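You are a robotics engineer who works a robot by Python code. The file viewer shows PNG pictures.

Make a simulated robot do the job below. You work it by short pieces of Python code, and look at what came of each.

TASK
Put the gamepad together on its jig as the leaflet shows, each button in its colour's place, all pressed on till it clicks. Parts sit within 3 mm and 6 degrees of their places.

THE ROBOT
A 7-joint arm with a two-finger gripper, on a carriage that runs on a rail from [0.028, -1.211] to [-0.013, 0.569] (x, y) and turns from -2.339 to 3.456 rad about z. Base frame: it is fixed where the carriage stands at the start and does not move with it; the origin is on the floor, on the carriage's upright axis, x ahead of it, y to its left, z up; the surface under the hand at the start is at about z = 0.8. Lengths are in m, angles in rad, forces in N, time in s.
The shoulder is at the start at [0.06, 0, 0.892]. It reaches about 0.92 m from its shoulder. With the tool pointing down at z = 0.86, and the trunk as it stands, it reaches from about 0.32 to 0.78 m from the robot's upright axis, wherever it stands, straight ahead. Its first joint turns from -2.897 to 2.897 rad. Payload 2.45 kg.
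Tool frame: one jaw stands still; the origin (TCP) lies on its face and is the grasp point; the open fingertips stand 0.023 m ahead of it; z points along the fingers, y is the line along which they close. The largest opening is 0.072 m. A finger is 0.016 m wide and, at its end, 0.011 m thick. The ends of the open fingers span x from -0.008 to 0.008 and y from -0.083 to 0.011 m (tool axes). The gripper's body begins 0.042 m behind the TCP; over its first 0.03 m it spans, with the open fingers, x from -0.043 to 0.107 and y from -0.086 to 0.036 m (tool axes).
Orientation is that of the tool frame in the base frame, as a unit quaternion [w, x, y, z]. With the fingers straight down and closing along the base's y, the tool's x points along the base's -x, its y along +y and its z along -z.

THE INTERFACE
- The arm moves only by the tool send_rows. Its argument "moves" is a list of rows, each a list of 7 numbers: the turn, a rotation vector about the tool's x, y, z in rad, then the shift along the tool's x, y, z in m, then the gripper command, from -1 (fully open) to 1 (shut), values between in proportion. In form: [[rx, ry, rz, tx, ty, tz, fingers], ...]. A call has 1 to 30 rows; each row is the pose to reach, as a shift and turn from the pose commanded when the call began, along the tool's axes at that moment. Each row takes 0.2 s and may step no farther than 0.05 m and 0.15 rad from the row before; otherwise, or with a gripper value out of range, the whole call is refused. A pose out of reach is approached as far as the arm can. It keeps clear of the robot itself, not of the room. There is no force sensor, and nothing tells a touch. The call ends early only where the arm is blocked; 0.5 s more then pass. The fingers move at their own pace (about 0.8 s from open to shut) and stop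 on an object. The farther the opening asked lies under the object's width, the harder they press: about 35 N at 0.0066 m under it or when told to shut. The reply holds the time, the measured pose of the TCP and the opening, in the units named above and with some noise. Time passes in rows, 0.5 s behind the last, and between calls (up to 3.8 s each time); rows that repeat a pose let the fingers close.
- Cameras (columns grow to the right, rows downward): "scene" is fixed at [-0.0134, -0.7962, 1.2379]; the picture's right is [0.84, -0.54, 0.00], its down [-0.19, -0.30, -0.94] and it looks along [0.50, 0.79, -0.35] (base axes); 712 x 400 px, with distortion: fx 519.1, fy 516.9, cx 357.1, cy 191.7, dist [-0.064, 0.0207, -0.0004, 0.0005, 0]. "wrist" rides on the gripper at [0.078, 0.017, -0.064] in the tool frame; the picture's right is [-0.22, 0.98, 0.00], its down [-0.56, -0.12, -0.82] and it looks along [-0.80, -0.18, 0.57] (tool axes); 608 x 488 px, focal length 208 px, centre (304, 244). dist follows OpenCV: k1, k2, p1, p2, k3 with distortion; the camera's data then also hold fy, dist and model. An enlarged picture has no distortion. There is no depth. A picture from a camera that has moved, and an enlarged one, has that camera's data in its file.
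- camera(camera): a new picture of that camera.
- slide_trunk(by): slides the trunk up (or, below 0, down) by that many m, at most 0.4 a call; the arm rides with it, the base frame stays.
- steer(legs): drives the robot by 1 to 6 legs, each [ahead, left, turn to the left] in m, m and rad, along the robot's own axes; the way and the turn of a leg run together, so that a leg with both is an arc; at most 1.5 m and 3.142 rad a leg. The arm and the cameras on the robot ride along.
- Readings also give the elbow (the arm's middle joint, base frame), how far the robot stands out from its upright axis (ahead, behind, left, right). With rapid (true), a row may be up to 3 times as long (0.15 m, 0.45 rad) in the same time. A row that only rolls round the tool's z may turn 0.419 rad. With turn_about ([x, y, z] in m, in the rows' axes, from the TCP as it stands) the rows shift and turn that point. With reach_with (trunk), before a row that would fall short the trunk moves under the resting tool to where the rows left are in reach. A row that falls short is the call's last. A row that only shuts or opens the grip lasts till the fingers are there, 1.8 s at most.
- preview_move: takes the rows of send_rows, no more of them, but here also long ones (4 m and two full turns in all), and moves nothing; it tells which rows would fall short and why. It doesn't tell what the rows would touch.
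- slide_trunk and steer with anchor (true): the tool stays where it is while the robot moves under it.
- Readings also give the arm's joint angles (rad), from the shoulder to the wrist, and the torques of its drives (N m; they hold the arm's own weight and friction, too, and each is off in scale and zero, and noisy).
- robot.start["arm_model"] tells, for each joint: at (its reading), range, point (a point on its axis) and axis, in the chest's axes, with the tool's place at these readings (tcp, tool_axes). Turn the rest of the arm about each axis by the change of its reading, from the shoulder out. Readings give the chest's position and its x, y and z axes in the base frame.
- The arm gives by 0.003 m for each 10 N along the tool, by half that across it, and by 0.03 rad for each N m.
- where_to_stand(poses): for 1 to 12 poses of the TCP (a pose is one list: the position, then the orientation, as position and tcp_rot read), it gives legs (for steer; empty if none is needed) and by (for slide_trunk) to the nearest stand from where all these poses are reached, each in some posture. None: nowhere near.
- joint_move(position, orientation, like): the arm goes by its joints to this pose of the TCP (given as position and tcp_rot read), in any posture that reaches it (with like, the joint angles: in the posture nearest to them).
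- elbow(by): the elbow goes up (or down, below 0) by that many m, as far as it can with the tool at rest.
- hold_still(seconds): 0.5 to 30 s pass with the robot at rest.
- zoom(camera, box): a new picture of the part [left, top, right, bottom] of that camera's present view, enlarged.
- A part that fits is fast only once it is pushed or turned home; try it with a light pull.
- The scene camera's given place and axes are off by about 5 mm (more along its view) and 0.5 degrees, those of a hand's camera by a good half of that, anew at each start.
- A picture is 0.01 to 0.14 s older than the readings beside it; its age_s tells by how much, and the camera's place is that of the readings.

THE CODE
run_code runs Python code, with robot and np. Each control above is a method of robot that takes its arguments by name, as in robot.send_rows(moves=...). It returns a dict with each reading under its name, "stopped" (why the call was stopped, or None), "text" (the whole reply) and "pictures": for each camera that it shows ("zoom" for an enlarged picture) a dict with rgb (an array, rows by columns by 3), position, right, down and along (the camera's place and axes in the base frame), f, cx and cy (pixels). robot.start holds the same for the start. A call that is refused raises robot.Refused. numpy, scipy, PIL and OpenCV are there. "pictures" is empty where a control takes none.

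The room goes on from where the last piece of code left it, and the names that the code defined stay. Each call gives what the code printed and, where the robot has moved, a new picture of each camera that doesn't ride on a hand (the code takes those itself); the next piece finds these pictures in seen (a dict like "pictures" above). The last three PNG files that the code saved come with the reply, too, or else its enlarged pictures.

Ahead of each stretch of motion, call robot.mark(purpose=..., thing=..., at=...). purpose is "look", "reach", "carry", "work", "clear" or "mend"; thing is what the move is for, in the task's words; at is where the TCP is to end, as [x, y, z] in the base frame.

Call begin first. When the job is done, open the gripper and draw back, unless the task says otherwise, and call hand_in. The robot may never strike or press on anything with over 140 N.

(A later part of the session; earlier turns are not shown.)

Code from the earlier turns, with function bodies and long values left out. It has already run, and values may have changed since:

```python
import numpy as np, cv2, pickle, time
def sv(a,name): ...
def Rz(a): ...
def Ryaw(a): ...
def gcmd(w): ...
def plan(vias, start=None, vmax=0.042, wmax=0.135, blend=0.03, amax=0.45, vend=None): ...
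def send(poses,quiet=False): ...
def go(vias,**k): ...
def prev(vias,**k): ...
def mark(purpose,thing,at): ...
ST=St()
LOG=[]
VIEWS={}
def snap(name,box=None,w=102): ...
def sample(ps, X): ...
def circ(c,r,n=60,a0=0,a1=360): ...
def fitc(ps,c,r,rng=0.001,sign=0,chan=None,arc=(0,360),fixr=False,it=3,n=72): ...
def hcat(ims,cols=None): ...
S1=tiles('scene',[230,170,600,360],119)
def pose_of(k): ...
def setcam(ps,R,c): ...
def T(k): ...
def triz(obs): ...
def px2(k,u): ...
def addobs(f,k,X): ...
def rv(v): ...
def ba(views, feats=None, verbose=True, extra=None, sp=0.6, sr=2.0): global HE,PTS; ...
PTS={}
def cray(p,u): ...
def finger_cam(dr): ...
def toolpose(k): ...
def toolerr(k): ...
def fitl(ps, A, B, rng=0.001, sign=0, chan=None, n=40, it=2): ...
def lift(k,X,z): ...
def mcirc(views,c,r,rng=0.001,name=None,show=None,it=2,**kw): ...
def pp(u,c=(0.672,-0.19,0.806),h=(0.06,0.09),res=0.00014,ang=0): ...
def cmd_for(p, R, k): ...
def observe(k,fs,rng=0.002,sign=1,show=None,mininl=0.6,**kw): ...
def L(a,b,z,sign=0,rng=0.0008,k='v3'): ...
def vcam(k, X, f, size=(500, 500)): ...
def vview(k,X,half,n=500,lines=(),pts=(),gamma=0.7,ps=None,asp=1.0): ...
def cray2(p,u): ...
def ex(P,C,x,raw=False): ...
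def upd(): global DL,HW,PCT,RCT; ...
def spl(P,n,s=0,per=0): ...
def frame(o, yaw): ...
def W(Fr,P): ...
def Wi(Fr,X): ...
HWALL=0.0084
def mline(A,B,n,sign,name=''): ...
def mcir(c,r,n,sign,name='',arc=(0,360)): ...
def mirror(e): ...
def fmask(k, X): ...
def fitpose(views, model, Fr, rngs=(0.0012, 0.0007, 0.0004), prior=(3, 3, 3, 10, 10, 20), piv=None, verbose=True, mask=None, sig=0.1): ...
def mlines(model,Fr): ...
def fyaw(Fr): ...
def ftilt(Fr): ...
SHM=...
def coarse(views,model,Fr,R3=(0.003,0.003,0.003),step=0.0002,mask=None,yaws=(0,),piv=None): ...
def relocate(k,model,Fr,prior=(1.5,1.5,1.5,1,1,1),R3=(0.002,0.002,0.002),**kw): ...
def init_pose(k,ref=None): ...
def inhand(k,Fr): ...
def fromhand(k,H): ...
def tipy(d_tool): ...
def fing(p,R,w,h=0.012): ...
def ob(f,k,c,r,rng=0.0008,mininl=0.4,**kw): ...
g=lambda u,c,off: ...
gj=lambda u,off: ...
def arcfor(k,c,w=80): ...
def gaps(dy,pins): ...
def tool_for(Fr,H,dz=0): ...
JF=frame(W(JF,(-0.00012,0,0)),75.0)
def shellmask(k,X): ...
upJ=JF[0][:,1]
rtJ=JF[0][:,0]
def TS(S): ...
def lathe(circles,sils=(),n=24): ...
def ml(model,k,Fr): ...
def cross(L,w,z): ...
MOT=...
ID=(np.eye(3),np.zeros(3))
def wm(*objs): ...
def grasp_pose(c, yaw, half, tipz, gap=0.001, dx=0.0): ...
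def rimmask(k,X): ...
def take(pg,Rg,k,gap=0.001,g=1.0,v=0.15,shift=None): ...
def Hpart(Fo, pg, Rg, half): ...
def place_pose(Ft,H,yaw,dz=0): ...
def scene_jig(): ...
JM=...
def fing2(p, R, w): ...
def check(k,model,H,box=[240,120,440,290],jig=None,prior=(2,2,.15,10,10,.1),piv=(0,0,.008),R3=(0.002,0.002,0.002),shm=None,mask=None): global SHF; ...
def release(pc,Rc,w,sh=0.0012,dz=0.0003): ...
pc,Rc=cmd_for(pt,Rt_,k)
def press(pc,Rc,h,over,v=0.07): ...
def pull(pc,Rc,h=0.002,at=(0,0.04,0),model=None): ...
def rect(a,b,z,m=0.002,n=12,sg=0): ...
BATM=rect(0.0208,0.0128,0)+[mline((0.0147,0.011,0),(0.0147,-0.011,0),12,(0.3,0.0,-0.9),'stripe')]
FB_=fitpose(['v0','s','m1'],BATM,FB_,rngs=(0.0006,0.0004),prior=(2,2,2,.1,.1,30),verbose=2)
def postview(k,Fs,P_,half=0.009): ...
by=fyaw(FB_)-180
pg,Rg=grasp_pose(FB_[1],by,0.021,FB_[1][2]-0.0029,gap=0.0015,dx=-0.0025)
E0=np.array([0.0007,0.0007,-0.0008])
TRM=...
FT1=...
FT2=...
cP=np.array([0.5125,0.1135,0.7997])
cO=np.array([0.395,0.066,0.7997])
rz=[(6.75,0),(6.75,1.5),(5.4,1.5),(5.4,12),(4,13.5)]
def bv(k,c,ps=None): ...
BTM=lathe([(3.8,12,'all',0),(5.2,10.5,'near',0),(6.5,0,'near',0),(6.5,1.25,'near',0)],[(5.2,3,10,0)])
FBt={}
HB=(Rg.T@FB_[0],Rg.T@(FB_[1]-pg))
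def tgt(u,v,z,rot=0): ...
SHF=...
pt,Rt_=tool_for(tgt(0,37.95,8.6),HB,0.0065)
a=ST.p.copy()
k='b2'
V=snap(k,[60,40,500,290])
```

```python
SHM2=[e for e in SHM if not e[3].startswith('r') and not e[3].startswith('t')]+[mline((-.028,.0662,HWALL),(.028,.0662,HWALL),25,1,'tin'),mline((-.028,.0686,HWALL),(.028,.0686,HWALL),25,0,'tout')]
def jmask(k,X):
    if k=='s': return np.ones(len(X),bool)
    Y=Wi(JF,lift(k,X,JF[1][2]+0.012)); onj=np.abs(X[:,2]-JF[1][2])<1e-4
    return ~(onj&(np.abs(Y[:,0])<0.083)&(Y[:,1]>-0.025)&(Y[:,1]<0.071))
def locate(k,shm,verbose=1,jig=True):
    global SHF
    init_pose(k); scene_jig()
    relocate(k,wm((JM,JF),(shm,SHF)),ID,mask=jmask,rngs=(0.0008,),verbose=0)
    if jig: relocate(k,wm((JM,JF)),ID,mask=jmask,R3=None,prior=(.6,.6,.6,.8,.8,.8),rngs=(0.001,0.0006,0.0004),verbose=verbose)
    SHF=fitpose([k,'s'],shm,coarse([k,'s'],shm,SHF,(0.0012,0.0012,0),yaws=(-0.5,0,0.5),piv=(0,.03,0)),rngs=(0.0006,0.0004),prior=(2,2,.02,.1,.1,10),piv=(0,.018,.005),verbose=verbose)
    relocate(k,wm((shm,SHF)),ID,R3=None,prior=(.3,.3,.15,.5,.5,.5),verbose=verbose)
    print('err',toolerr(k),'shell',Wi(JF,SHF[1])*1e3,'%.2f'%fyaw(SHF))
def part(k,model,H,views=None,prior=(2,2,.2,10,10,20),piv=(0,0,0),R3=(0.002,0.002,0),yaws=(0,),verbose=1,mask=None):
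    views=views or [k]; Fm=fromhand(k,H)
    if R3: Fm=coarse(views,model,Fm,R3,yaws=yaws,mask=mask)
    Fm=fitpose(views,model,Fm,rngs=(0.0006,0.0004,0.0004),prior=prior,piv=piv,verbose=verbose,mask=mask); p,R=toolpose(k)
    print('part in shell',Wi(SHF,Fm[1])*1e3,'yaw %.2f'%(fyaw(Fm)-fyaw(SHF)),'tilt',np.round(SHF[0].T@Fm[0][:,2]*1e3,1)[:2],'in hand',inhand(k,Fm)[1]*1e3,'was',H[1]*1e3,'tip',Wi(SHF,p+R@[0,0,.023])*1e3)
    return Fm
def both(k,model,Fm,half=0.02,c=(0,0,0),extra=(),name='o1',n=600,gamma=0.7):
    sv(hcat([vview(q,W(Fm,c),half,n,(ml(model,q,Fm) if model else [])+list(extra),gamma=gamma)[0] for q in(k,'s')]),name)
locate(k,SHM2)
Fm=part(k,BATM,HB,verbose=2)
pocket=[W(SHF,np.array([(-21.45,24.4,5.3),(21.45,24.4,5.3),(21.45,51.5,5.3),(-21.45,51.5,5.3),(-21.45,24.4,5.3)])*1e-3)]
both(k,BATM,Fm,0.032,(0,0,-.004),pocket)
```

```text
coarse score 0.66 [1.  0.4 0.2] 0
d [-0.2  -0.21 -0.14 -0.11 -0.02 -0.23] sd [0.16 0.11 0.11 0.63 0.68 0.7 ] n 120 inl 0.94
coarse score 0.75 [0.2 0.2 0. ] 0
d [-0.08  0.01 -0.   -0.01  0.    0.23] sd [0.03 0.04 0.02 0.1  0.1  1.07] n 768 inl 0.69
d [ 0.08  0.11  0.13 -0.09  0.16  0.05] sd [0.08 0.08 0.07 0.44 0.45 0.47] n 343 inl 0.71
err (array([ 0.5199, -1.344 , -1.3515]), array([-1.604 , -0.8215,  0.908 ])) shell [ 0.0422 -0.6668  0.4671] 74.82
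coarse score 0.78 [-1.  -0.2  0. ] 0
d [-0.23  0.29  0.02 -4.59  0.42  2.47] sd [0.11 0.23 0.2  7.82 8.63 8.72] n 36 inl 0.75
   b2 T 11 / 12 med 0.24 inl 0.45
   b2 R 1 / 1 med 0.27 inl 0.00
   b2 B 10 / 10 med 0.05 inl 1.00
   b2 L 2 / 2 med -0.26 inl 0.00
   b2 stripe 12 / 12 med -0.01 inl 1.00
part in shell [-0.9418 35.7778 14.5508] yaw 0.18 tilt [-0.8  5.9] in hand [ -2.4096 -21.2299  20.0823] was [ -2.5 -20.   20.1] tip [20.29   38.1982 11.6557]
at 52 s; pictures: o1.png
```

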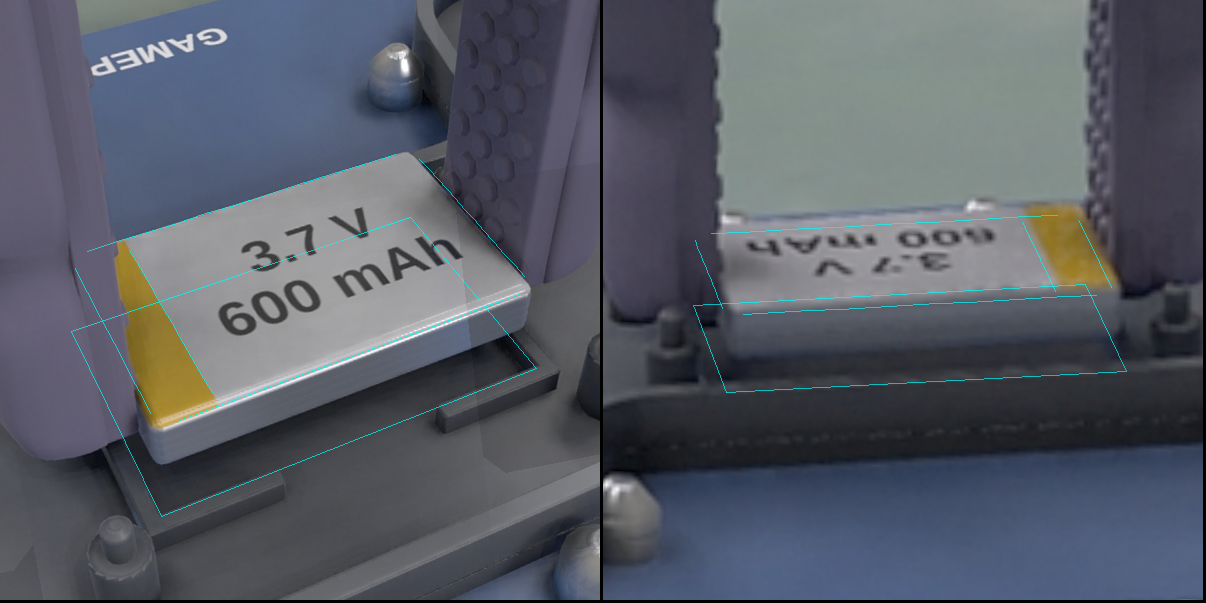

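```python
def smask(k,X,kk=None):
    # hide what the fingers cover in the scene camera
    if k!='s': return np.ones(len(X),bool)
    kk=CUR; p,R=toolpose(kk); w=VIEWS[kk]['last']['grip_width']; c=(pose_of('s')[1]-p)@R; Y=(X-p)@R; d=Y-c; ok=np.ones(len(X),bool)
    for lo,hi in (((-.0088,0.0,-.06),(.0088,.0125,.0235)),((-.0088,-w-.0125,-.06),(.0088,-w+.0003,.0235))):
        t0=(np.array(lo)-c)/d; t1=(np.array(hi)-c)/d; a=np.minimum(t0,t1).max(1); b=np.maximum(t0,t1).min(1)
        ok&=~((a<b)&(a<1)&(b>0))
    return ok
CUR=k
Fm=part(k,BATM,HB,views=[k,'s'],prior=(2,2,2,10,10,20),R3=(0.002,0.002,0.002),verbose=2,mask=smask)
both(k,BATM,Fm,0.032,(0,0,-.004),pocket)
```

```text
coarse score 0.83 [-0.8  0.8  0.8] 0
d [-0.11  0.18  0.13 -3.18 -3.4  -1.23] sd [0.08 0.1  0.07 4.94 5.21 6.51] n 86 inl 0.77
   b2 T 12 / 12 med 0.06 inl 0.67
   b2 R 1 / 1 med 0.14 inl 0.00
   b2 B 10 / 10 med 0.02 inl 1.00
   b2 L 2 / 2 med 0.06 inl 0.50
   b2 stripe 12 / 12 med -0.05 inl 1.00
   s T 11 / 11 med -0.04 inl 1.00
   s R 12 / 12 med 0.19 inl 0.17
   s B 12 / 12 med 0.05 inl 1.00
   s L 2 / 2 med -0.25 inl 0.00
   s stripe 12 / 12 med 0.02 inl 0.83
part in shell [-0.6194 36.6697 15.4573] yaw -0.03 tilt [-4.6  4.5] in hand [ -1.5191 -20.9057  19.175 ] was [ -2.5 -20.   20.1] tip [20.29   38.1982 11.6557]
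at 52 s; pictures: o1.png
```

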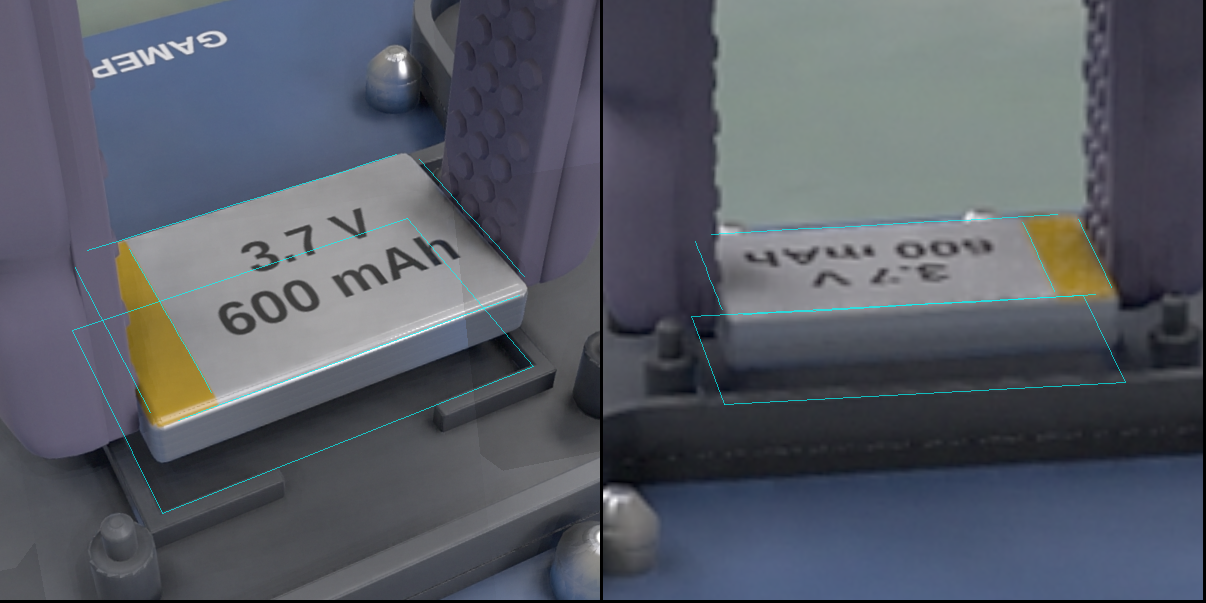

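```python
HB2=inhand(k,Fm); HB2[1][1]+=0.0002
r=robot.hold_still(seconds=0.5); ST.last=r; print(r['position'],r['joint angles'],LOG[-1][1]['joint angles'])
k='b3'; V=snap(k,[120,40,500,260]); locate(k,SHM2); CUR=k
print(Wi(SHF,fromhand(k,HB2)[1])*1e3)
```

```text
[0.4663, 0.2561, 0.844] [-0.74, 0.503, -0.236, 1.88, -0.08, 0.902, 2.016] [-0.74, 0.504, -0.236, 1.88, -0.08, 0.902, 2.016]
b3 cam in cmd tool: [ 77.65  18.66 -62.81] rot [ 0.23 -2.68 -2.58] age 0.097
coarse score 0.66 [ 0.8 -0.2  0. ] 0
d [-0.1  -0.08 -0.11 -0.07 -0.06 -0.2 ] sd [0.16 0.11 0.12 0.68 0.7  0.71] n 97 inl 0.95
coarse score 0.74 [0. 0. 0.] 0
d [ 0.03  0.04 -0.   -0.    0.    0.08] sd [0.03 0.04 0.02 0.1  0.1  1.07] n 760 inl 0.66
d [ 0.1   0.09  0.12 -0.1   0.14  0.06] sd [0.08 0.08 0.07 0.44 0.45 0.47] n 344 inl 0.71
err (array([ 0.7262, -0.8551, -1.0938]), array([-2.1895,  0.078 ,  2.3159])) shell [ 0.0718 -0.6283  0.4635] 74.82
[-0.3858 37.1133 15.7338]
at 53 s; pictures: scene, 543_zoom.png, 544_zoom.png, 545_zoom.png
```

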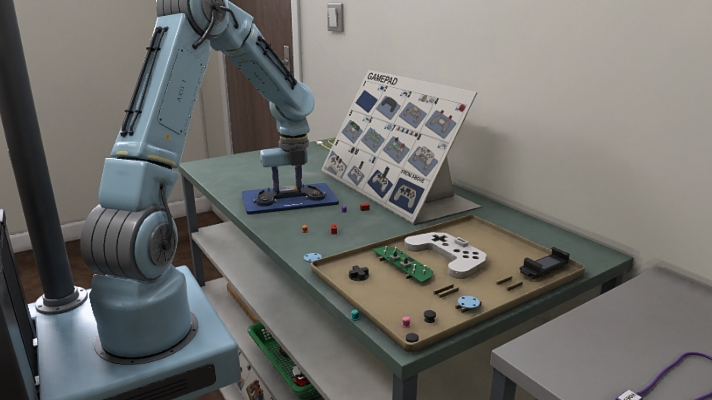

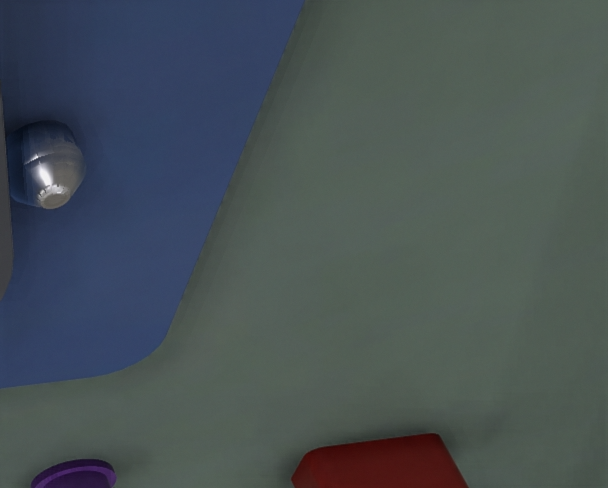

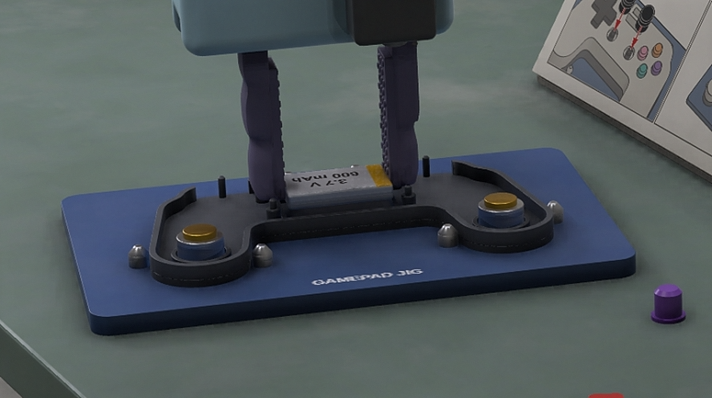

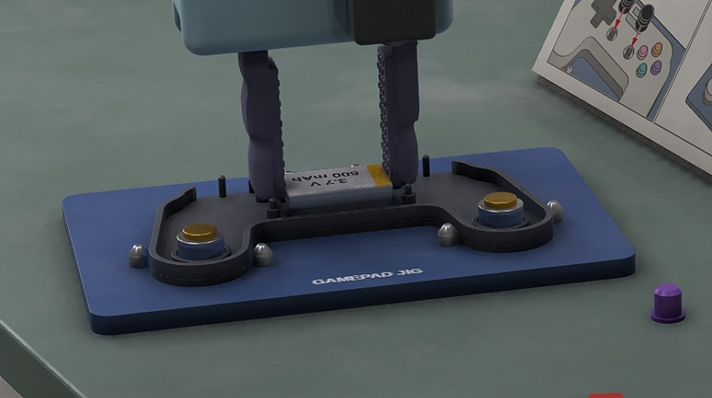

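```python
def cmd_for(p,R,k,trust=1.0,rt=0.5):
    ep,er=toolerr(k); ep=E0*1e3+(ep-E0*1e3)*trust
    er=er*np.array([rt,rt,1.0])
    return np.asarray(p,float)-ep*1e-3, rv(-er*1e-3)@R
def level(R):
    return Ryaw(np.degrees(np.arctan2(-R[0,1],R[1,1])))
def seat(Ft,H,useyaw=True,yaw=None):
    # upright tool pose that puts the part's origin at Ft
    R=level(Ft[0]@H[0].T) if yaw is None else Ryaw(yaw)
    return Ft[1]-R@H[1],R
pt,Rt_=seat(tgt(0,37.95,8.6),HB2); pc,Rc=cmd_for(pt,Rt_,k,0.8,0)
mark('work','battery',pc)
press(pc,Rc,0.004,0.005)
k='b4'; V=snap(k,[120,40,500,260]); locate(k,SHM2,0); CUR=k
Fm=part(k,BATM,HB2,views=[k,'s'],prior=(2,2,2,10,10,20),R3=(0.001,0.001,0.001),mask=smask)
both(k,None,Fm,0.032,(0,0,-.004))
```

```text
t 54.1 rows 5 cmd [0.4659 0.2576 0.8318] err mm [-1.2 -1.4  5.8] mrad [ 1.2 -1.6  2.1] w 0.0409 tq [0.12, -15.15, -0.17, -2.94, 0.16, 0.04, -0.12]
b4 cam in cmd tool: [ 79.94  17.45 -68.78] rot [-0.93  2.52 -3.86] age 0.104
coarse score 0.66 [ 0.4  1.4 -0.6] 0
coarse score 0.77 [-0.2  0.   0. ] 0
err (array([ 0.5059, -0.0221,  4.9907]), array([ 2.5505, -1.7266,  3.9978])) shell [-0.0255 -0.6935  0.4673] 74.77
coarse score 0.87 [0. 0. 0.] 0
d [-0.01 -0.11 -0.09  0.33 -2.74  4.19] sd [0.11 0.1  0.07 4.84 5.26 7.28] n 77 inl 0.71
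part in shell [-0.2693 38.3751  9.5069] yaw 0.39 tilt [-5.2  2.3] in hand [ -1.6302 -20.713   19.2643] was [ -1.5191 -20.7057  19.175 ] tip [20.4334 40.0889  5.7516]
at 54 s; pictures: scene, o1.png
```

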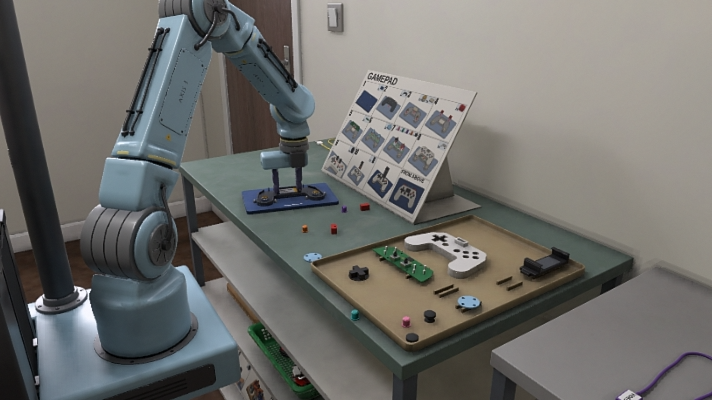

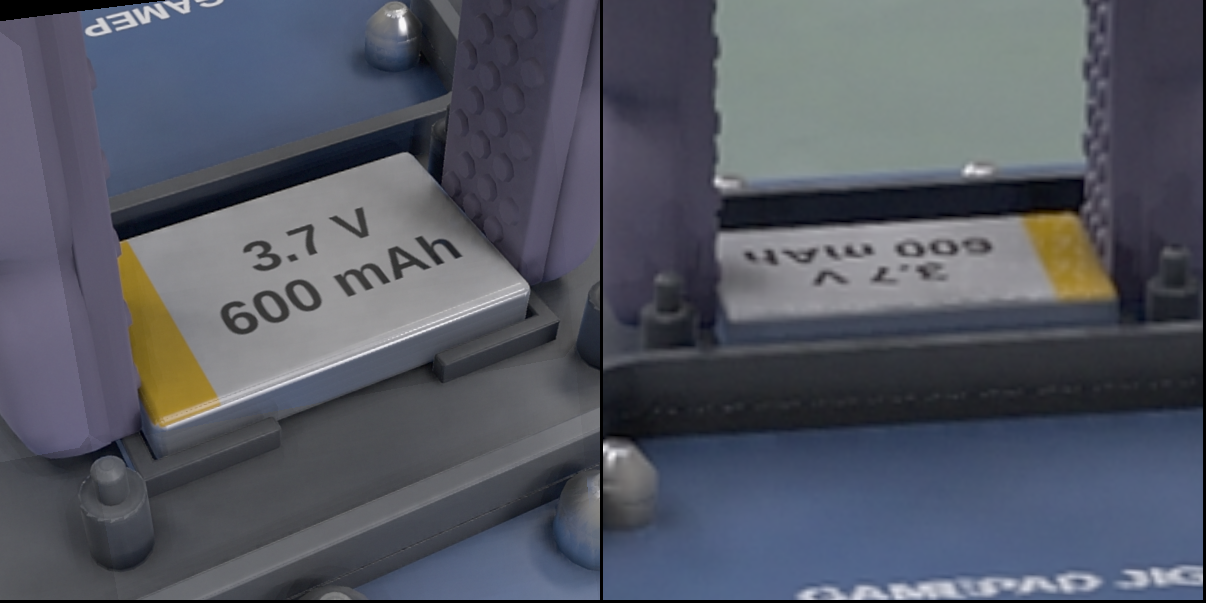

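```python
z0=ST.p+[0,0,0.0059]; pc=z0+[0,0,0.0010]-0.0003*upJ+0.0002*rtJ
mark('mend','battery',pc)
send([(z0-[0,0,0.002],Rc,1),(z0,Rc,1),(z0,Rc,gcmd(0.047)),(pc,Rc,gcmd(0.047)),(pc,Rc,gcmd(0.047)),(pc,Rc,1)])
mark('work','battery',pc)
go([(pc-[0,0,0.006],Rc,1,0.07)])
k='b5'; V=snap(k,[120,40,500,260]); locate(k,SHM2,0); CUR=k
HB3=(HB2[0],HB2[1]+[0,0,0.0019])
Fm=part(k,BATM,HB3,views=[k,'s'],prior=(2,2,2,10,10,20),R3=(0.0015,0.0015,0.0015),mask=smask)
F_=fitpose([k,'s'],MOT,tgt(59,0,3.6),rngs=(0.0006,0.0004),prior=(2,2,2,.1,.1,.1),mask=smask); print('motor R',Wi(SHF,F_[1])*1e3)
both(k,None,Fm,0.032,(0,0,-.004))
```

```text
t 56.2 rows 6 cmd [0.466  0.2572 0.8387] err mm [-0.1  0.6  1.1] mrad [-0.4 -2.8  2.1] w 0.0409 tq [0.09, -22.47, -1.17, -5.35, 0.13, 0.15, -0.01]
t 56.8 rows 2 cmd [0.466  0.2572 0.8327] err mm [-0.4  0.2  7.1] mrad [-0.4 -2.8  2.1] w 0.0409 tq [0.5, -13.64, -0.55, -2.37, 0.24, -0.19, -0.05]
b5 cam in cmd tool: [ 78.92  17.71 -70.88] rot [-0.99 -0.82 -4.07] age 0.107
coarse score 0.68 [1.  0.4 1.2] 0
coarse score 0.78 [0. 0. 0.] 0
err (array([-0.0468, -0.1368,  5.4928]), array([-0.3955, -1.5993,  3.8444])) shell [-0.0229 -0.8515  0.4606] 74.89
coarse score 0.89 [-0.1  0.1 -0.5] 0
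d [-0.1  -0.16 -0.08  0.14 -2.47  1.95] sd [0.08 0.1  0.07 4.81 5.19 6.66] n 84 inl 0.75
part in shell [-0.669  37.9786  8.5145] yaw 0.13 tilt [-5.6  5.4] in hand [ -1.5761 -20.905   21.6583] was [ -1.5191 -20.7057  21.075 ] tip [20.233  39.5848  7.1623]
d [ 0.    0.12 -0.31 -0.    0.    0.  ] sd [0.04 0.08 0.04 0.1  0.1  0.1 ] n 261 inl 0.63
motor R [59.0031  0.1216  3.2865]
at 57 s; pictures: scene, o1.png
```

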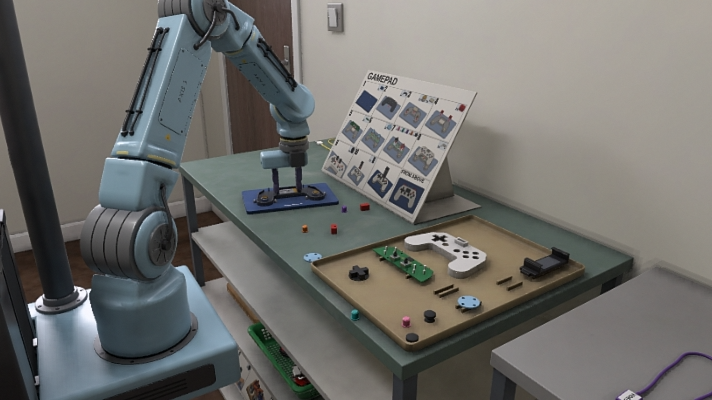

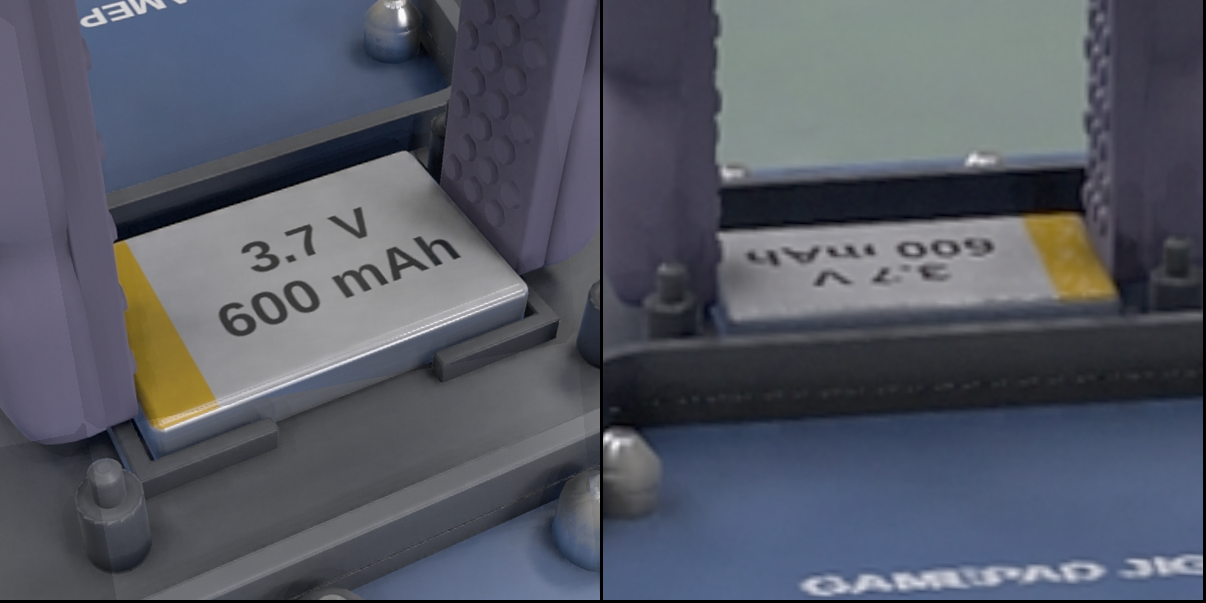

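```python
pc=pc+[0,0,0.0003]
Fs=pull(pc,Rc,0.002,at=(0,.038,0),model=SHM2)
k='b6'; snap(k,[190,110,420,260]); init_pose(k); CUR=k
relocate(k,SHM2,Fs); keep=SHF; SHF=Fs
Fm=part(k,BATM,inhand('b5',Fm),views=[k,'s'],prior=(2,2,2,10,10,20),R3=(0.001,0.001,0.001),mask=smask); SHF=keep
both(k,None,Fm,0.032,(0,0,-.004))
```

```text
t 57.5 rows 2 cmd [0.466  0.2572 0.841 ] err mm [-0.5 -0.6  0.3] mrad [-0.4 -2.8  2.1] w 0.0409 tq [-0.2, -22.41, -1.29, -5.56, 0.07, 0.19, -0.05]
coarse score 0.73 [0. 0. 0.] 0
d [-0.05 -0.03 -0.05 -0.16  0.61  0.6 ] sd [0.06 0.28 0.11 0.83 0.71 1.93] n 432 inl 0.80
shell rose (mm) at the part: [-0.06 -0.03 -0.05] tilt [-1.9 -1.8]
b6 cam in cmd tool: [ 76.67  18.22 -62.78] rot [-1.05 -1.1  -3.3 ] age 0.107
coarse score 0.57 [ 1.4 -1.2  0.8] 0
d [-0.07  0.13  0.08 -0.07  0.09  0.14] sd [0.15 0.13 0.18 0.95 0.89 0.9 ] n 268 inl 0.75
coarse score 0.87 [0.2 0.6 0.6] 0
d [-0.09 -0.19 -0.12  3.36 -0.47  1.23] sd [0.07 0.1  0.07 4.82 5.08 6.21] n 81 inl 0.84
part in shell [-0.4355 37.9696  9.7391] yaw 0.13 tilt [-6.1  2.9] in hand [ -1.1645 -20.8015  21.1807] was [ -1.5761 -20.905   21.6583] tip [20.3652 39.1346  7.9113]
at 58 s; pictures: scene, o1.png
```

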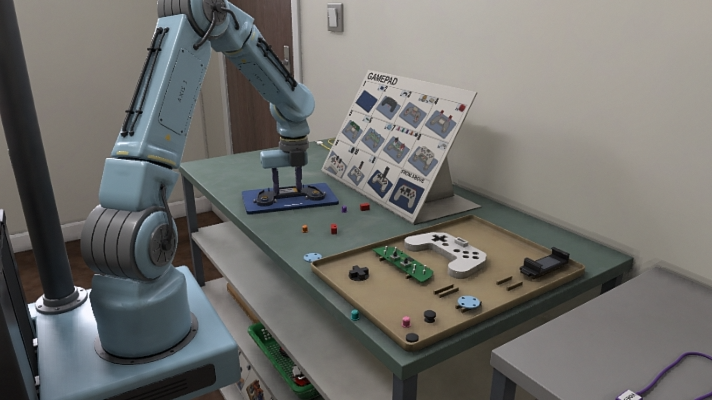

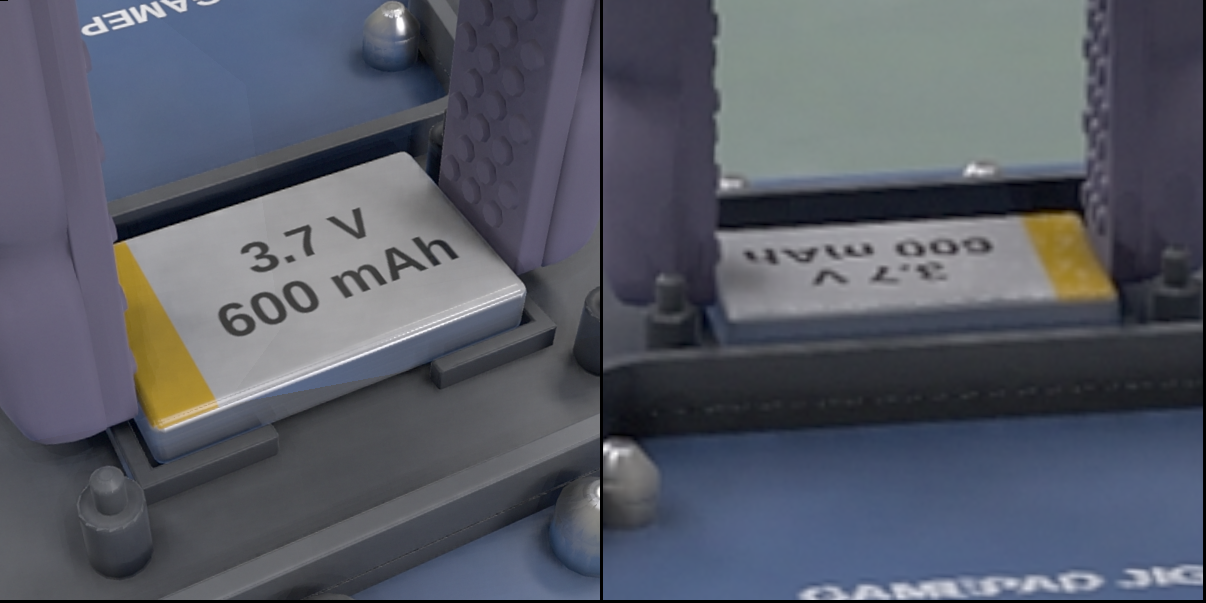

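```python
HB4=inhand(k,Fm); HB4[1][:]=[-0.0014,-0.02065,0.0214]
pc=pc+0.0003*rtJ+[0,0,0.0005]
mark('work','battery',pc)
go([(pc-[0,0,0.0125],Rc,1,0.08)])
k='b7'; V=snap(k,[120,40,500,260]); locate(k,SHM2,0); CUR=k
Fm=part(k,BATM,HB4,views=[k,'s'],prior=(2,2,2,10,10,20),R3=(0.0015,0.0015,0.0015),mask=smask)
Fs=pull(pc,Rc,0.002,at=(0,.038,0),model=SHM2)
both(k,None,Fm,0.032,(0,0,-.004))
```

```text
t 58.7 rows 5 cmd [0.4663 0.2571 0.827 ] err mm [ 0.4 -1.  11.1] mrad [3.2 2.4 2.1] w 0.0409 tq [-0.14, -7.89, 0.28, -0.42, 0.14, -0.46, -0.01]
b7 cam in cmd tool: [ 77.87  18.52 -75.58] rot [ 3.5   3.9  -3.74] age 0.108
coarse score 0.68 [ 1.2 -0.6  0.2] 0
coarse score 0.80 [0.  0.2 0. ] 0
err (array([ 0.165 ,  0.1699, 11.0392]), array([4.9129, 1.4002, 3.4406])) shell [ 0.0015 -0.7206  0.4524] 74.93
coarse score 0.87 [-0.1 -0.1 -0.1] 0
d [-0.19 -0.09 -0.03 -3.23 -0.92  1.61] sd [0.07 0.1  0.07 4.9  5.17 6.71] n 86 inl 0.78
part in shell [-0.3671 38.2836  8.5806] yaw 0.23 tilt [-2.7  0.9] in hand [ -1.594  -20.9373  21.5287] was [ -1.4  -20.65  21.4 ] tip [20.5624 39.8906  7.0162]
t 59.8 rows 3 cmd [0.4663 0.2571 0.8415] err mm [-0.2 -1.4 -0.3] mrad [0. 0. 5.] w 0.0409 tq [0.08, -23.23, -1.3, -5.75, 0.04, 0.24, -0.07]
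coarse score 0.73 [0. 0. 0.] 0
d [-0.06 -0.05  0.01 -0.79  0.15 -0.27] sd [0.06 0.28 0.11 0.87 0.74 1.99] n 431 inl 0.81
shell rose (mm) at the part: [-0.05 -0.05 -0.  ] tilt [-2.2 -1.1]
at 60 s; pictures: scene, o1.png
```

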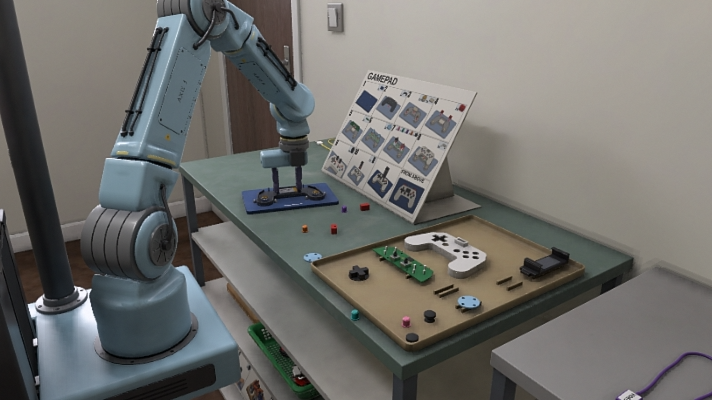

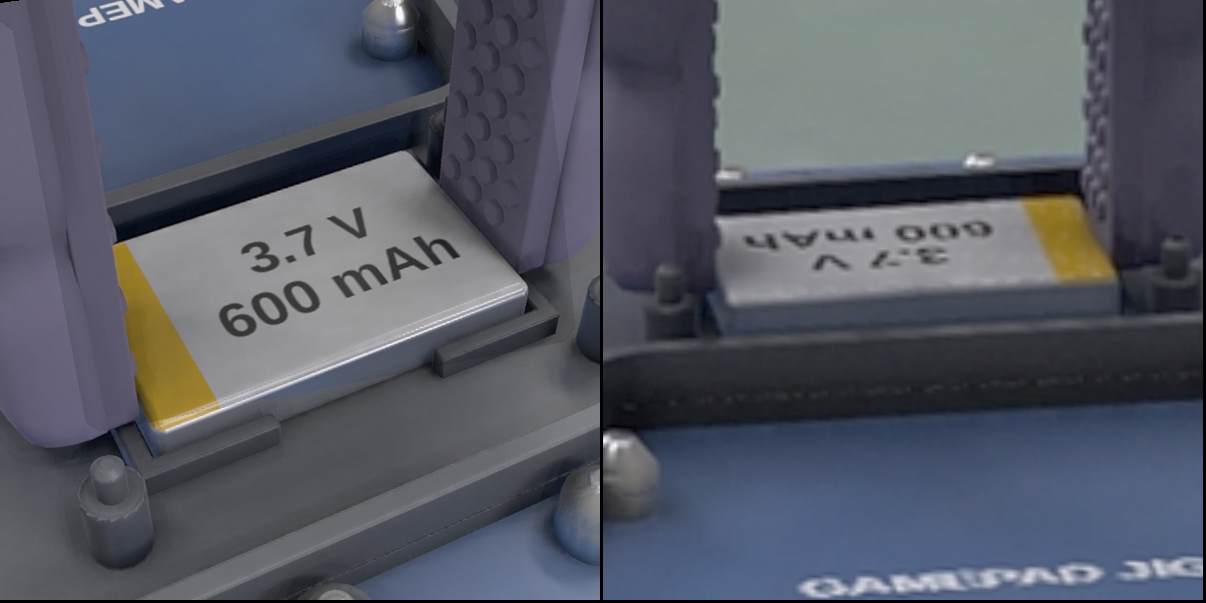

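```python
def settle(ps,n=1): return ps+[ps[-1]]*n
HB5=(HB4[0],np.array([-0.00158,-0.0207,0.02155]))
y0=fyaw(SHF)-180
mark('mend','battery',W(SHF,(-.021,.037,.037)))
def bp(yaw,dz): 
    R=Ryaw(yaw); return (W(SHF,(0,.0382,.0086))+[0,0,dz]-R@HB5[1]-E0,R,1)
vias=[(ST.p+[0,0,0.016],ST.R,1,0.3)]+[bp(y0+a,dz) for a,dz in ((15,.028),(45,.034),(90,.036),(135,.034),(168,.028),(180,.02))]+[bp(y0+180,0.0095)+(0.25,)]
prev(vias)
send(settle(plan(vias)))
k='b8'; V=snap(k,[120,40,500,290]); locate(k,SHM2,0); CUR=k
Fm=part(k,BATM,HB5,views=[k,'s'],prior=(2,2,2,10,10,20),R3=(0.001,0.001,0.001),mask=smask)
both(k,BATM,Fm,0.032,(0,0,-.004),pocket)
```

```text
27 would fall short: row 26, 27 (row 26: joint 6, 7 at its end (1 is at the shoulder); short by 0.001 m and 0.07 rad; another posture of the arm reaches the last pose; with reach_with the robot looks for a place from which the rows are in reach)
t 65.9 rows 28 cmd [0.425  0.2643 0.8485] err mm [-0.9 -0.3 -1.1] mrad [ 2.8 -0.4  2. ] w 0.0409 tq [0.71, -20.37, 2.06, -5.48, -0.06, 0.07, -0.08]
b8 cam in cmd tool: [ 77.89  18.59 -62.85] rot [-1.68 -1.41 -1.99] age 0.098
coarse score 0.59 [-0.6  0.4 -0.4] 0
coarse score 0.71 [-0.2 -0.2  0. ] 0
err (array([-1.0505,  0.4754, -0.8464]), array([ 1.4209, -0.1608,  1.7314])) shell [-0.0986 -0.856   0.461 ] 74.99
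coarse score 0.88 [ 0.  -0.2  0. ] 0
d [-0.28  0.2   0.18 -4.26  0.41 -3.64] sd [0.09 0.19 0.14 4.69 5.86 7.21] n 73 inl 0.82
part in shell [-1.2004 37.7565 18.2221] yaw -180.06 tilt [ 8.1 -3. ] in hand [ -1.5823 -20.9789  21.3744] was [ -1.58 -20.7   21.55] tip [-22.1818  36.1592  16.6436]
at 66 s; pictures: scene, o1.png
```

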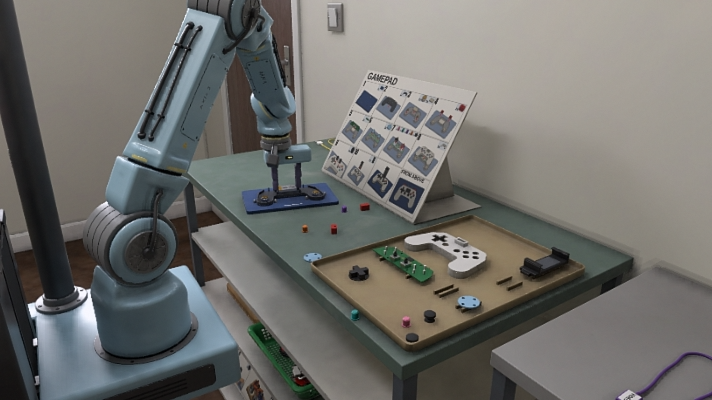

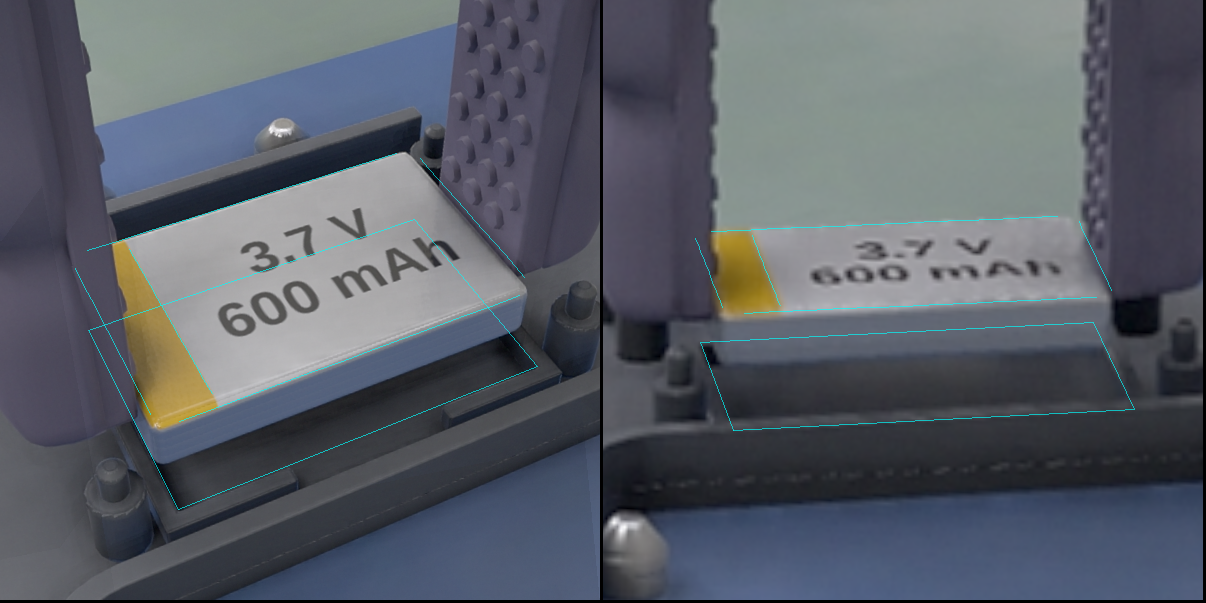

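```python
for c,r in LOG[::3]+LOG[-1:]:
    if c: print(np.round(c[0],3),'yaw %.0f'%np.degrees(np.arctan2(-c[1][0,1],c[1][1,1])),r['joint angles'])
print(ST.last['text'])
HB6=inhand(k,Fm); HB6[1][1]+=0.0002
pt,Rt_=seat(tgt(0,38.3,8.6,180),HB6); pc,Rc=cmd_for(pt,Rt_,k,0.9,0)
prev([(pc+[0,0,0.006],Rc,1,0.07),(pc-[0,0,0.008],Rc,1,0.07)])
```

```text
[ 0.56 -0.15  1.  ] yaw -45 [0.182, 0.429, -0.164, 1.463, -0.358, 1.492, -0.002]
[ 0.667 -0.2    0.831] yaw -88 [0.171, 0.88, -0.297, 1.183, -0.112, 1.309, 0.702]
[0.441 0.242 0.848] yaw -15 [-0.482, 0.436, 0.108, 1.974, -0.295, 0.859, 0.674]
[0.44  0.243 0.823] yaw -15 [-0.487, 0.459, 0.105, 1.988, -0.288, 0.803, 0.691]
[ 0.342 -0.164  0.834] yaw 1 [0.363, 0.241, -0.19, 2.382, -0.066, 0.611, -0.806]
[0.382 0.247 0.832] yaw -15 [-0.508, 0.374, 0.178, 2.124, -0.305, 0.768, 0.819]
[ 0.585 -0.306  0.847] yaw -89 [0.384, 0.778, -0.253, 1.333, -0.141, 1.244, 0.532]
[0.496 0.216 0.834] yaw -14 [-0.379, 0.515, 0.108, 1.857, -0.309, 0.895, 0.543]
[0.513 0.073 0.841] yaw -81 [-0.283, 0.463, -0.161, 1.953, -0.115, 0.853, 1.246]
[0.466 0.258 0.832] yaw -105 [-0.735, 0.517, -0.232, 1.88, -0.068, 0.888, 2.012]
[0.466 0.257 0.841] yaw -105 [-0.74, 0.51, -0.236, 1.88, -0.073, 0.899, 2.012]
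[0.425 0.264 0.848] yaw 75 [-0.23, 0.476, 0.518, 1.979, -0.567, 0.894, -0.602]
[0.425 0.264 0.848] yaw 75 [-0.23, 0.476, 0.518, 1.979, -0.567, 0.894, -0.602]
t: 65.9
position: [0.4241, 0.264, 0.8474]
tcp_rot: [0.001, -0.609, 0.793, 0.001]
grip_width: 0.0409
joint angles: [-0.23, 0.476, 0.518, 1.979, -0.567, 0.894, -0.602]
joint torques: [0.71, -20.37, 2.06, -5.48, -0.06, 0.07, -0.08]
elbow: [0.265, 0.0679, 1.2354]
joints allow a turn about the tool's z of: [6.109, -2.793]
trunk travel left (down, up): [-0.375, 0.215]
robot x, y, heading: [0.0, 0.0006, 0.002]
stands out: [0.505, 0.228, 0.782, 1.424]
chest position: [-0.001, -0.0009, 0.8925]
chest axes: [[1.0, 0.0, 0.0], [0.0, 1.0, 0.0], [0.0, 0.0, 1.0]]
6 every row is in reach
at 66 s; pictures: scene
```

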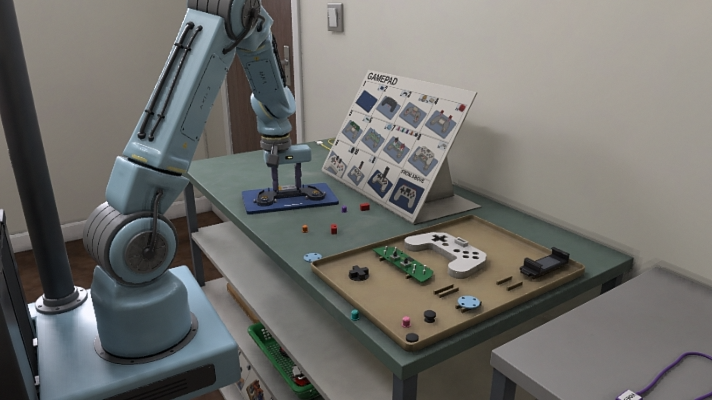

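```python
mark('work','battery',pc)
press(pc,Rc,0.0065,0.007)
k='b9'; V=snap(k,[120,40,500,260]); locate(k,SHM2,0); CUR=k
Fm=part(k,BATM,HB6,views=[k,'s'],prior=(2,2,2,10,10,20),R3=(0.001,0.001,0.001),mask=smask)
both(k,None,Fm,0.032,(0,0,-.004))
```

```text
t 67.5 rows 6 cmd [0.4263 0.2644 0.8318] err mm [-1.  -0.5  6.2] mrad [  5.7 -10.7  -1.9] w 0.0409 tq [-0.58, -12.98, 0.89, -2.48, -0.11, -0.32, -0.04]
b9 cam in cmd tool: [ 78.94  16.98 -70.77] rot [11.14 -9.19  1.  ] age 0.099
coarse score 0.58 [ 1.4 -0.6  0.8] 0
coarse score 0.73 [-0.2  0.   0. ] 0
err (array([-0.5022,  0.1833,  6.7438]), array([  7.0201, -12.8517,  -1.5355])) shell [-0.1416 -0.847   0.4709] 75.00
coarse score 0.70 [-0.8  0.  -1. ] 0
d [-0.01 -0.39  0.04  1.08  0.56 -5.87] sd [0.12 0.22 0.16 5.44 6.7  9.27] n 72 inl 0.57
part in shell [ 1.5339 38.6349  8.4587] yaw -180.52 tilt [ -3.3 -10.6] in hand [ -1.9786 -21.5848  22.3384] was [ -1.5823 -20.7789  21.3744] tip [-20.0475  36.6972   7.5956]
at 67 s; pictures: scene, o1.png
```

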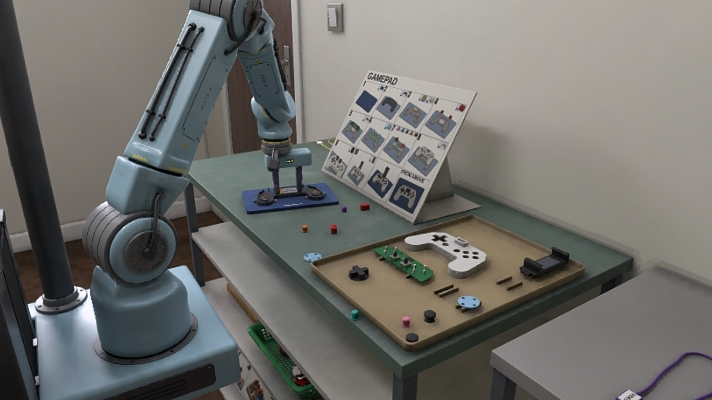

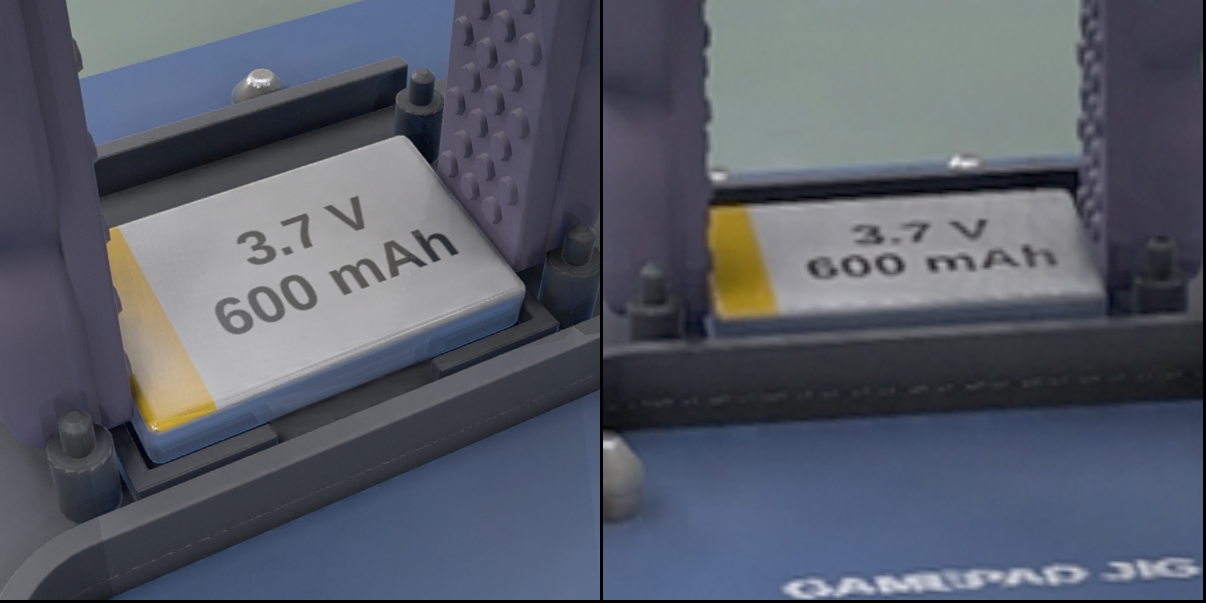

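```python
best=None
for tl in (-0.08,-0.11,-0.14):
    Ht=(HB6[0]@rv([tl,0,0]),HB6[1]+[0,0,-0.0003])
    F_=part(k,BATM,Ht,views=[k,'s'],prior=(2,2,2,30,10,20),R3=(0.0015,0.0015,0.0015),mask=smask)
Fm=F_
for c in ((-.021,-.013,-.006),(.021,-.013,-.006),(-.021,.013,-.006),(.021,.013,-.006)): print(Wi(SHF,W(Fm,c))*1e3)
both(k,BATM,Fm,0.032,(0,0,-.004),[W(SHF,np.array([(-21.45,24.4,5.3),(21.45,24.4,5.3),(21.45,51.5,5.3),(-21.45,51.5,5.3),(-21.45,24.4,5.3)])*1e-3)])
```

```text
coarse score 0.90 [-0.1  0.1  0.7] 0
d [-0.15  0.07 -0.07 -9.07 -0.89 -1.18] sd [0.1  0.2  0.18 6.35 6.97 7.18] n 75 inl 0.75
part in shell [ 0.9669 38.0041 10.3299] yaw -180.23 tilt [  -2.1 -100.6] in hand [ -1.3614 -21.035   20.4576] was [ -1.5823 -20.7789  21.0744] tip [-20.0475  36.6972   7.5956]
coarse score 0.93 [-0.3 -0.1  0.3] 0
d [ 0.02  0.19  0.24 16.64 -0.83 -1.03] sd [0.1  0.18 0.16 5.68 6.79 6.99] n 75 inl 0.80
part in shell [ 0.9968 38.0776 10.2437] yaw -180.22 tilt [  -2.2 -104.9] in hand [ -1.4343 -21.0641  20.5447] was [ -1.5823 -20.7789  21.0744] tip [-20.0475  36.6972   7.5956]
coarse score 0.84 [-0.1  0.9  0.7] 0
d [-0.09  0.29  0.17 18.6  -3.26  1.58] sd [0.1  0.24 0.2  7.52 7.47 9.07] n 70 inl 0.60
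part in shell [ 0.9029 36.9258 10.3944] yaw -180.06 tilt [   0.2 -132.7] in hand [ -0.2835 -20.9734  20.3842] was [ -1.5823 -20.7789  21.0744] tip [-20.0475  36.6972   7.5956]
[21.9189 50.5803  6.1657]
[-20.0811  50.6337   6.1795]
[21.885  24.8103  2.7154]
[-20.1149  24.8636   2.7292]
at 67 s; pictures: o1.png
```

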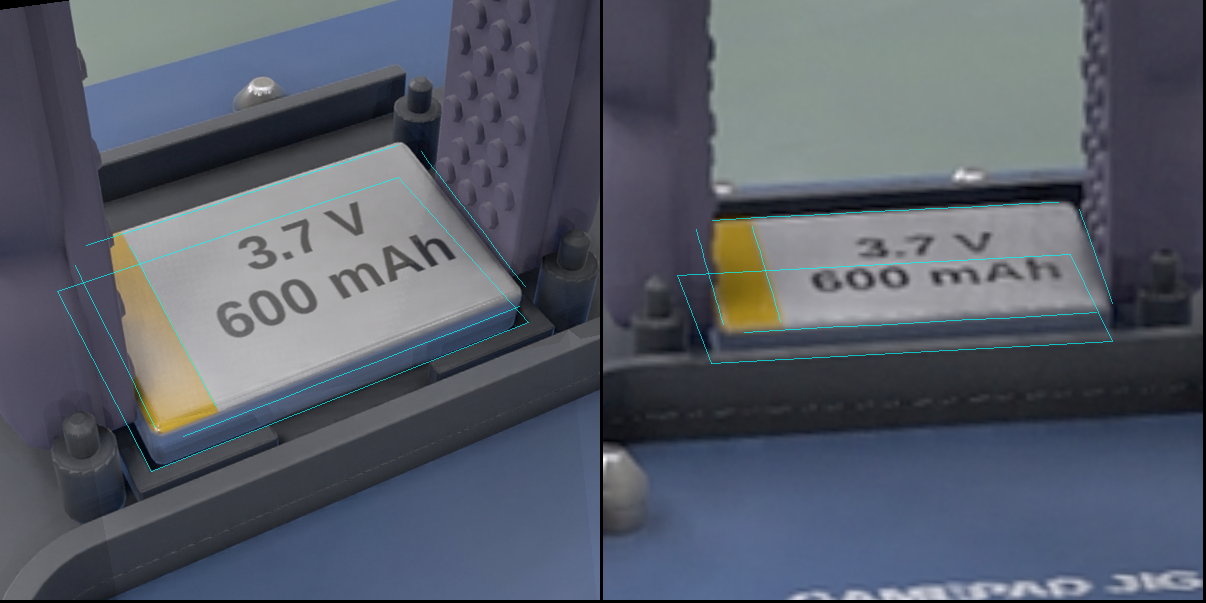

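```python
Fm=part(k,BATM,(HB6[0]@rv([-0.1,0,0]),HB6[1]+[0,0,-0.0006]),views=[k,'s'],prior=(2,2,2,30,10,20),R3=(0.001,0.001,0.001),mask=smask); HB7=inhand(k,Fm)
mark('mend','battery',ST.p+[0,0,0.008])
p_=ST.p+[0,0,0.0082]-0.0007*rtJ-0.0005*upJ
send([(ST.p+[0,0,0.005],Rc,1),(p_,Rc,1),(p_,Rc,1)])
k='b10'; V=snap(k,[120,40,500,260]); locate(k,SHM2,0); CUR=k
Fm=part(k,BATM,HB7,views=[k,'s'],prior=(2,2,2,30,10,20),R3=(0.001,0.001,0.001),mask=smask)
for c in ((-.021,-.013,-.006),(.021,-.013,-.006),(-.021,.013,-.006),(.021,.013,-.006)): print(Wi(SHF,W(Fm,c))*1e3)
both(k,BATM,Fm,0.032,(0,0,-.004))
```

```text
coarse score 0.94 [-0.2  0.4  0.4] 0
d [-0.07 -0.25 -0.12  7.78 -0.47 -1.12] sd [0.1  0.18 0.17 5.94 6.88 6.92] n 75 inl 0.81
part in shell [ 0.9873 38.0461 10.2719] yaw -180.23 tilt [  -2.5 -103.7] in hand [ -1.403  -21.0549  20.5161] was [ -1.5823 -20.7789  20.7744] tip [-20.0475  36.6972   7.5956]
t 68.1 rows 3 cmd [0.4255 0.2641 0.84  ] err mm [ 0.1 -0.6 -0.3] mrad [ 1.2 -1.6 -1.9] w 0.0409 tq [0.44, -20.32, 2.42, -5.37, 0.01, 0.07, -0.06]
b10 cam in cmd tool: [ 78.09  15.75 -63.07] rot [ 0.53 -2.9  -0.55] age 0.117
coarse score 0.59 [ 0.8 -0.4  0. ] 0
coarse score 0.74 [0. 0. 0.] 0
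err (array([ 0.6425,  0.4044, -0.9317]), array([ 2.4474, -2.1021,  0.1805])) shell [-0.1195 -0.9134  0.483 ] 75.02
coarse score 0.92 [0.2 0.2 0.4] 0
d [-0.07 -0.01 -0.03 -7.19  0.09 -0.35] sd [0.09 0.18 0.16 5.92 6.64 6.79] n 74 inl 0.85
part in shell [ 1.0126 37.7904 10.934 ] yaw -180.23 tilt [   6.6 -103.7] in hand [ -1.1811 -20.9276  20.1605] was [ -1.403  -21.0549  20.5161] tip [-19.917   36.6175   8.1055]
[22.0258 51.2705  6.1668]
[-19.9729  51.4144   6.4621]
[21.9183 25.4109  3.4708]
[-20.0804  25.5548   3.7662]
at 68 s; pictures: scene, o1.png
```

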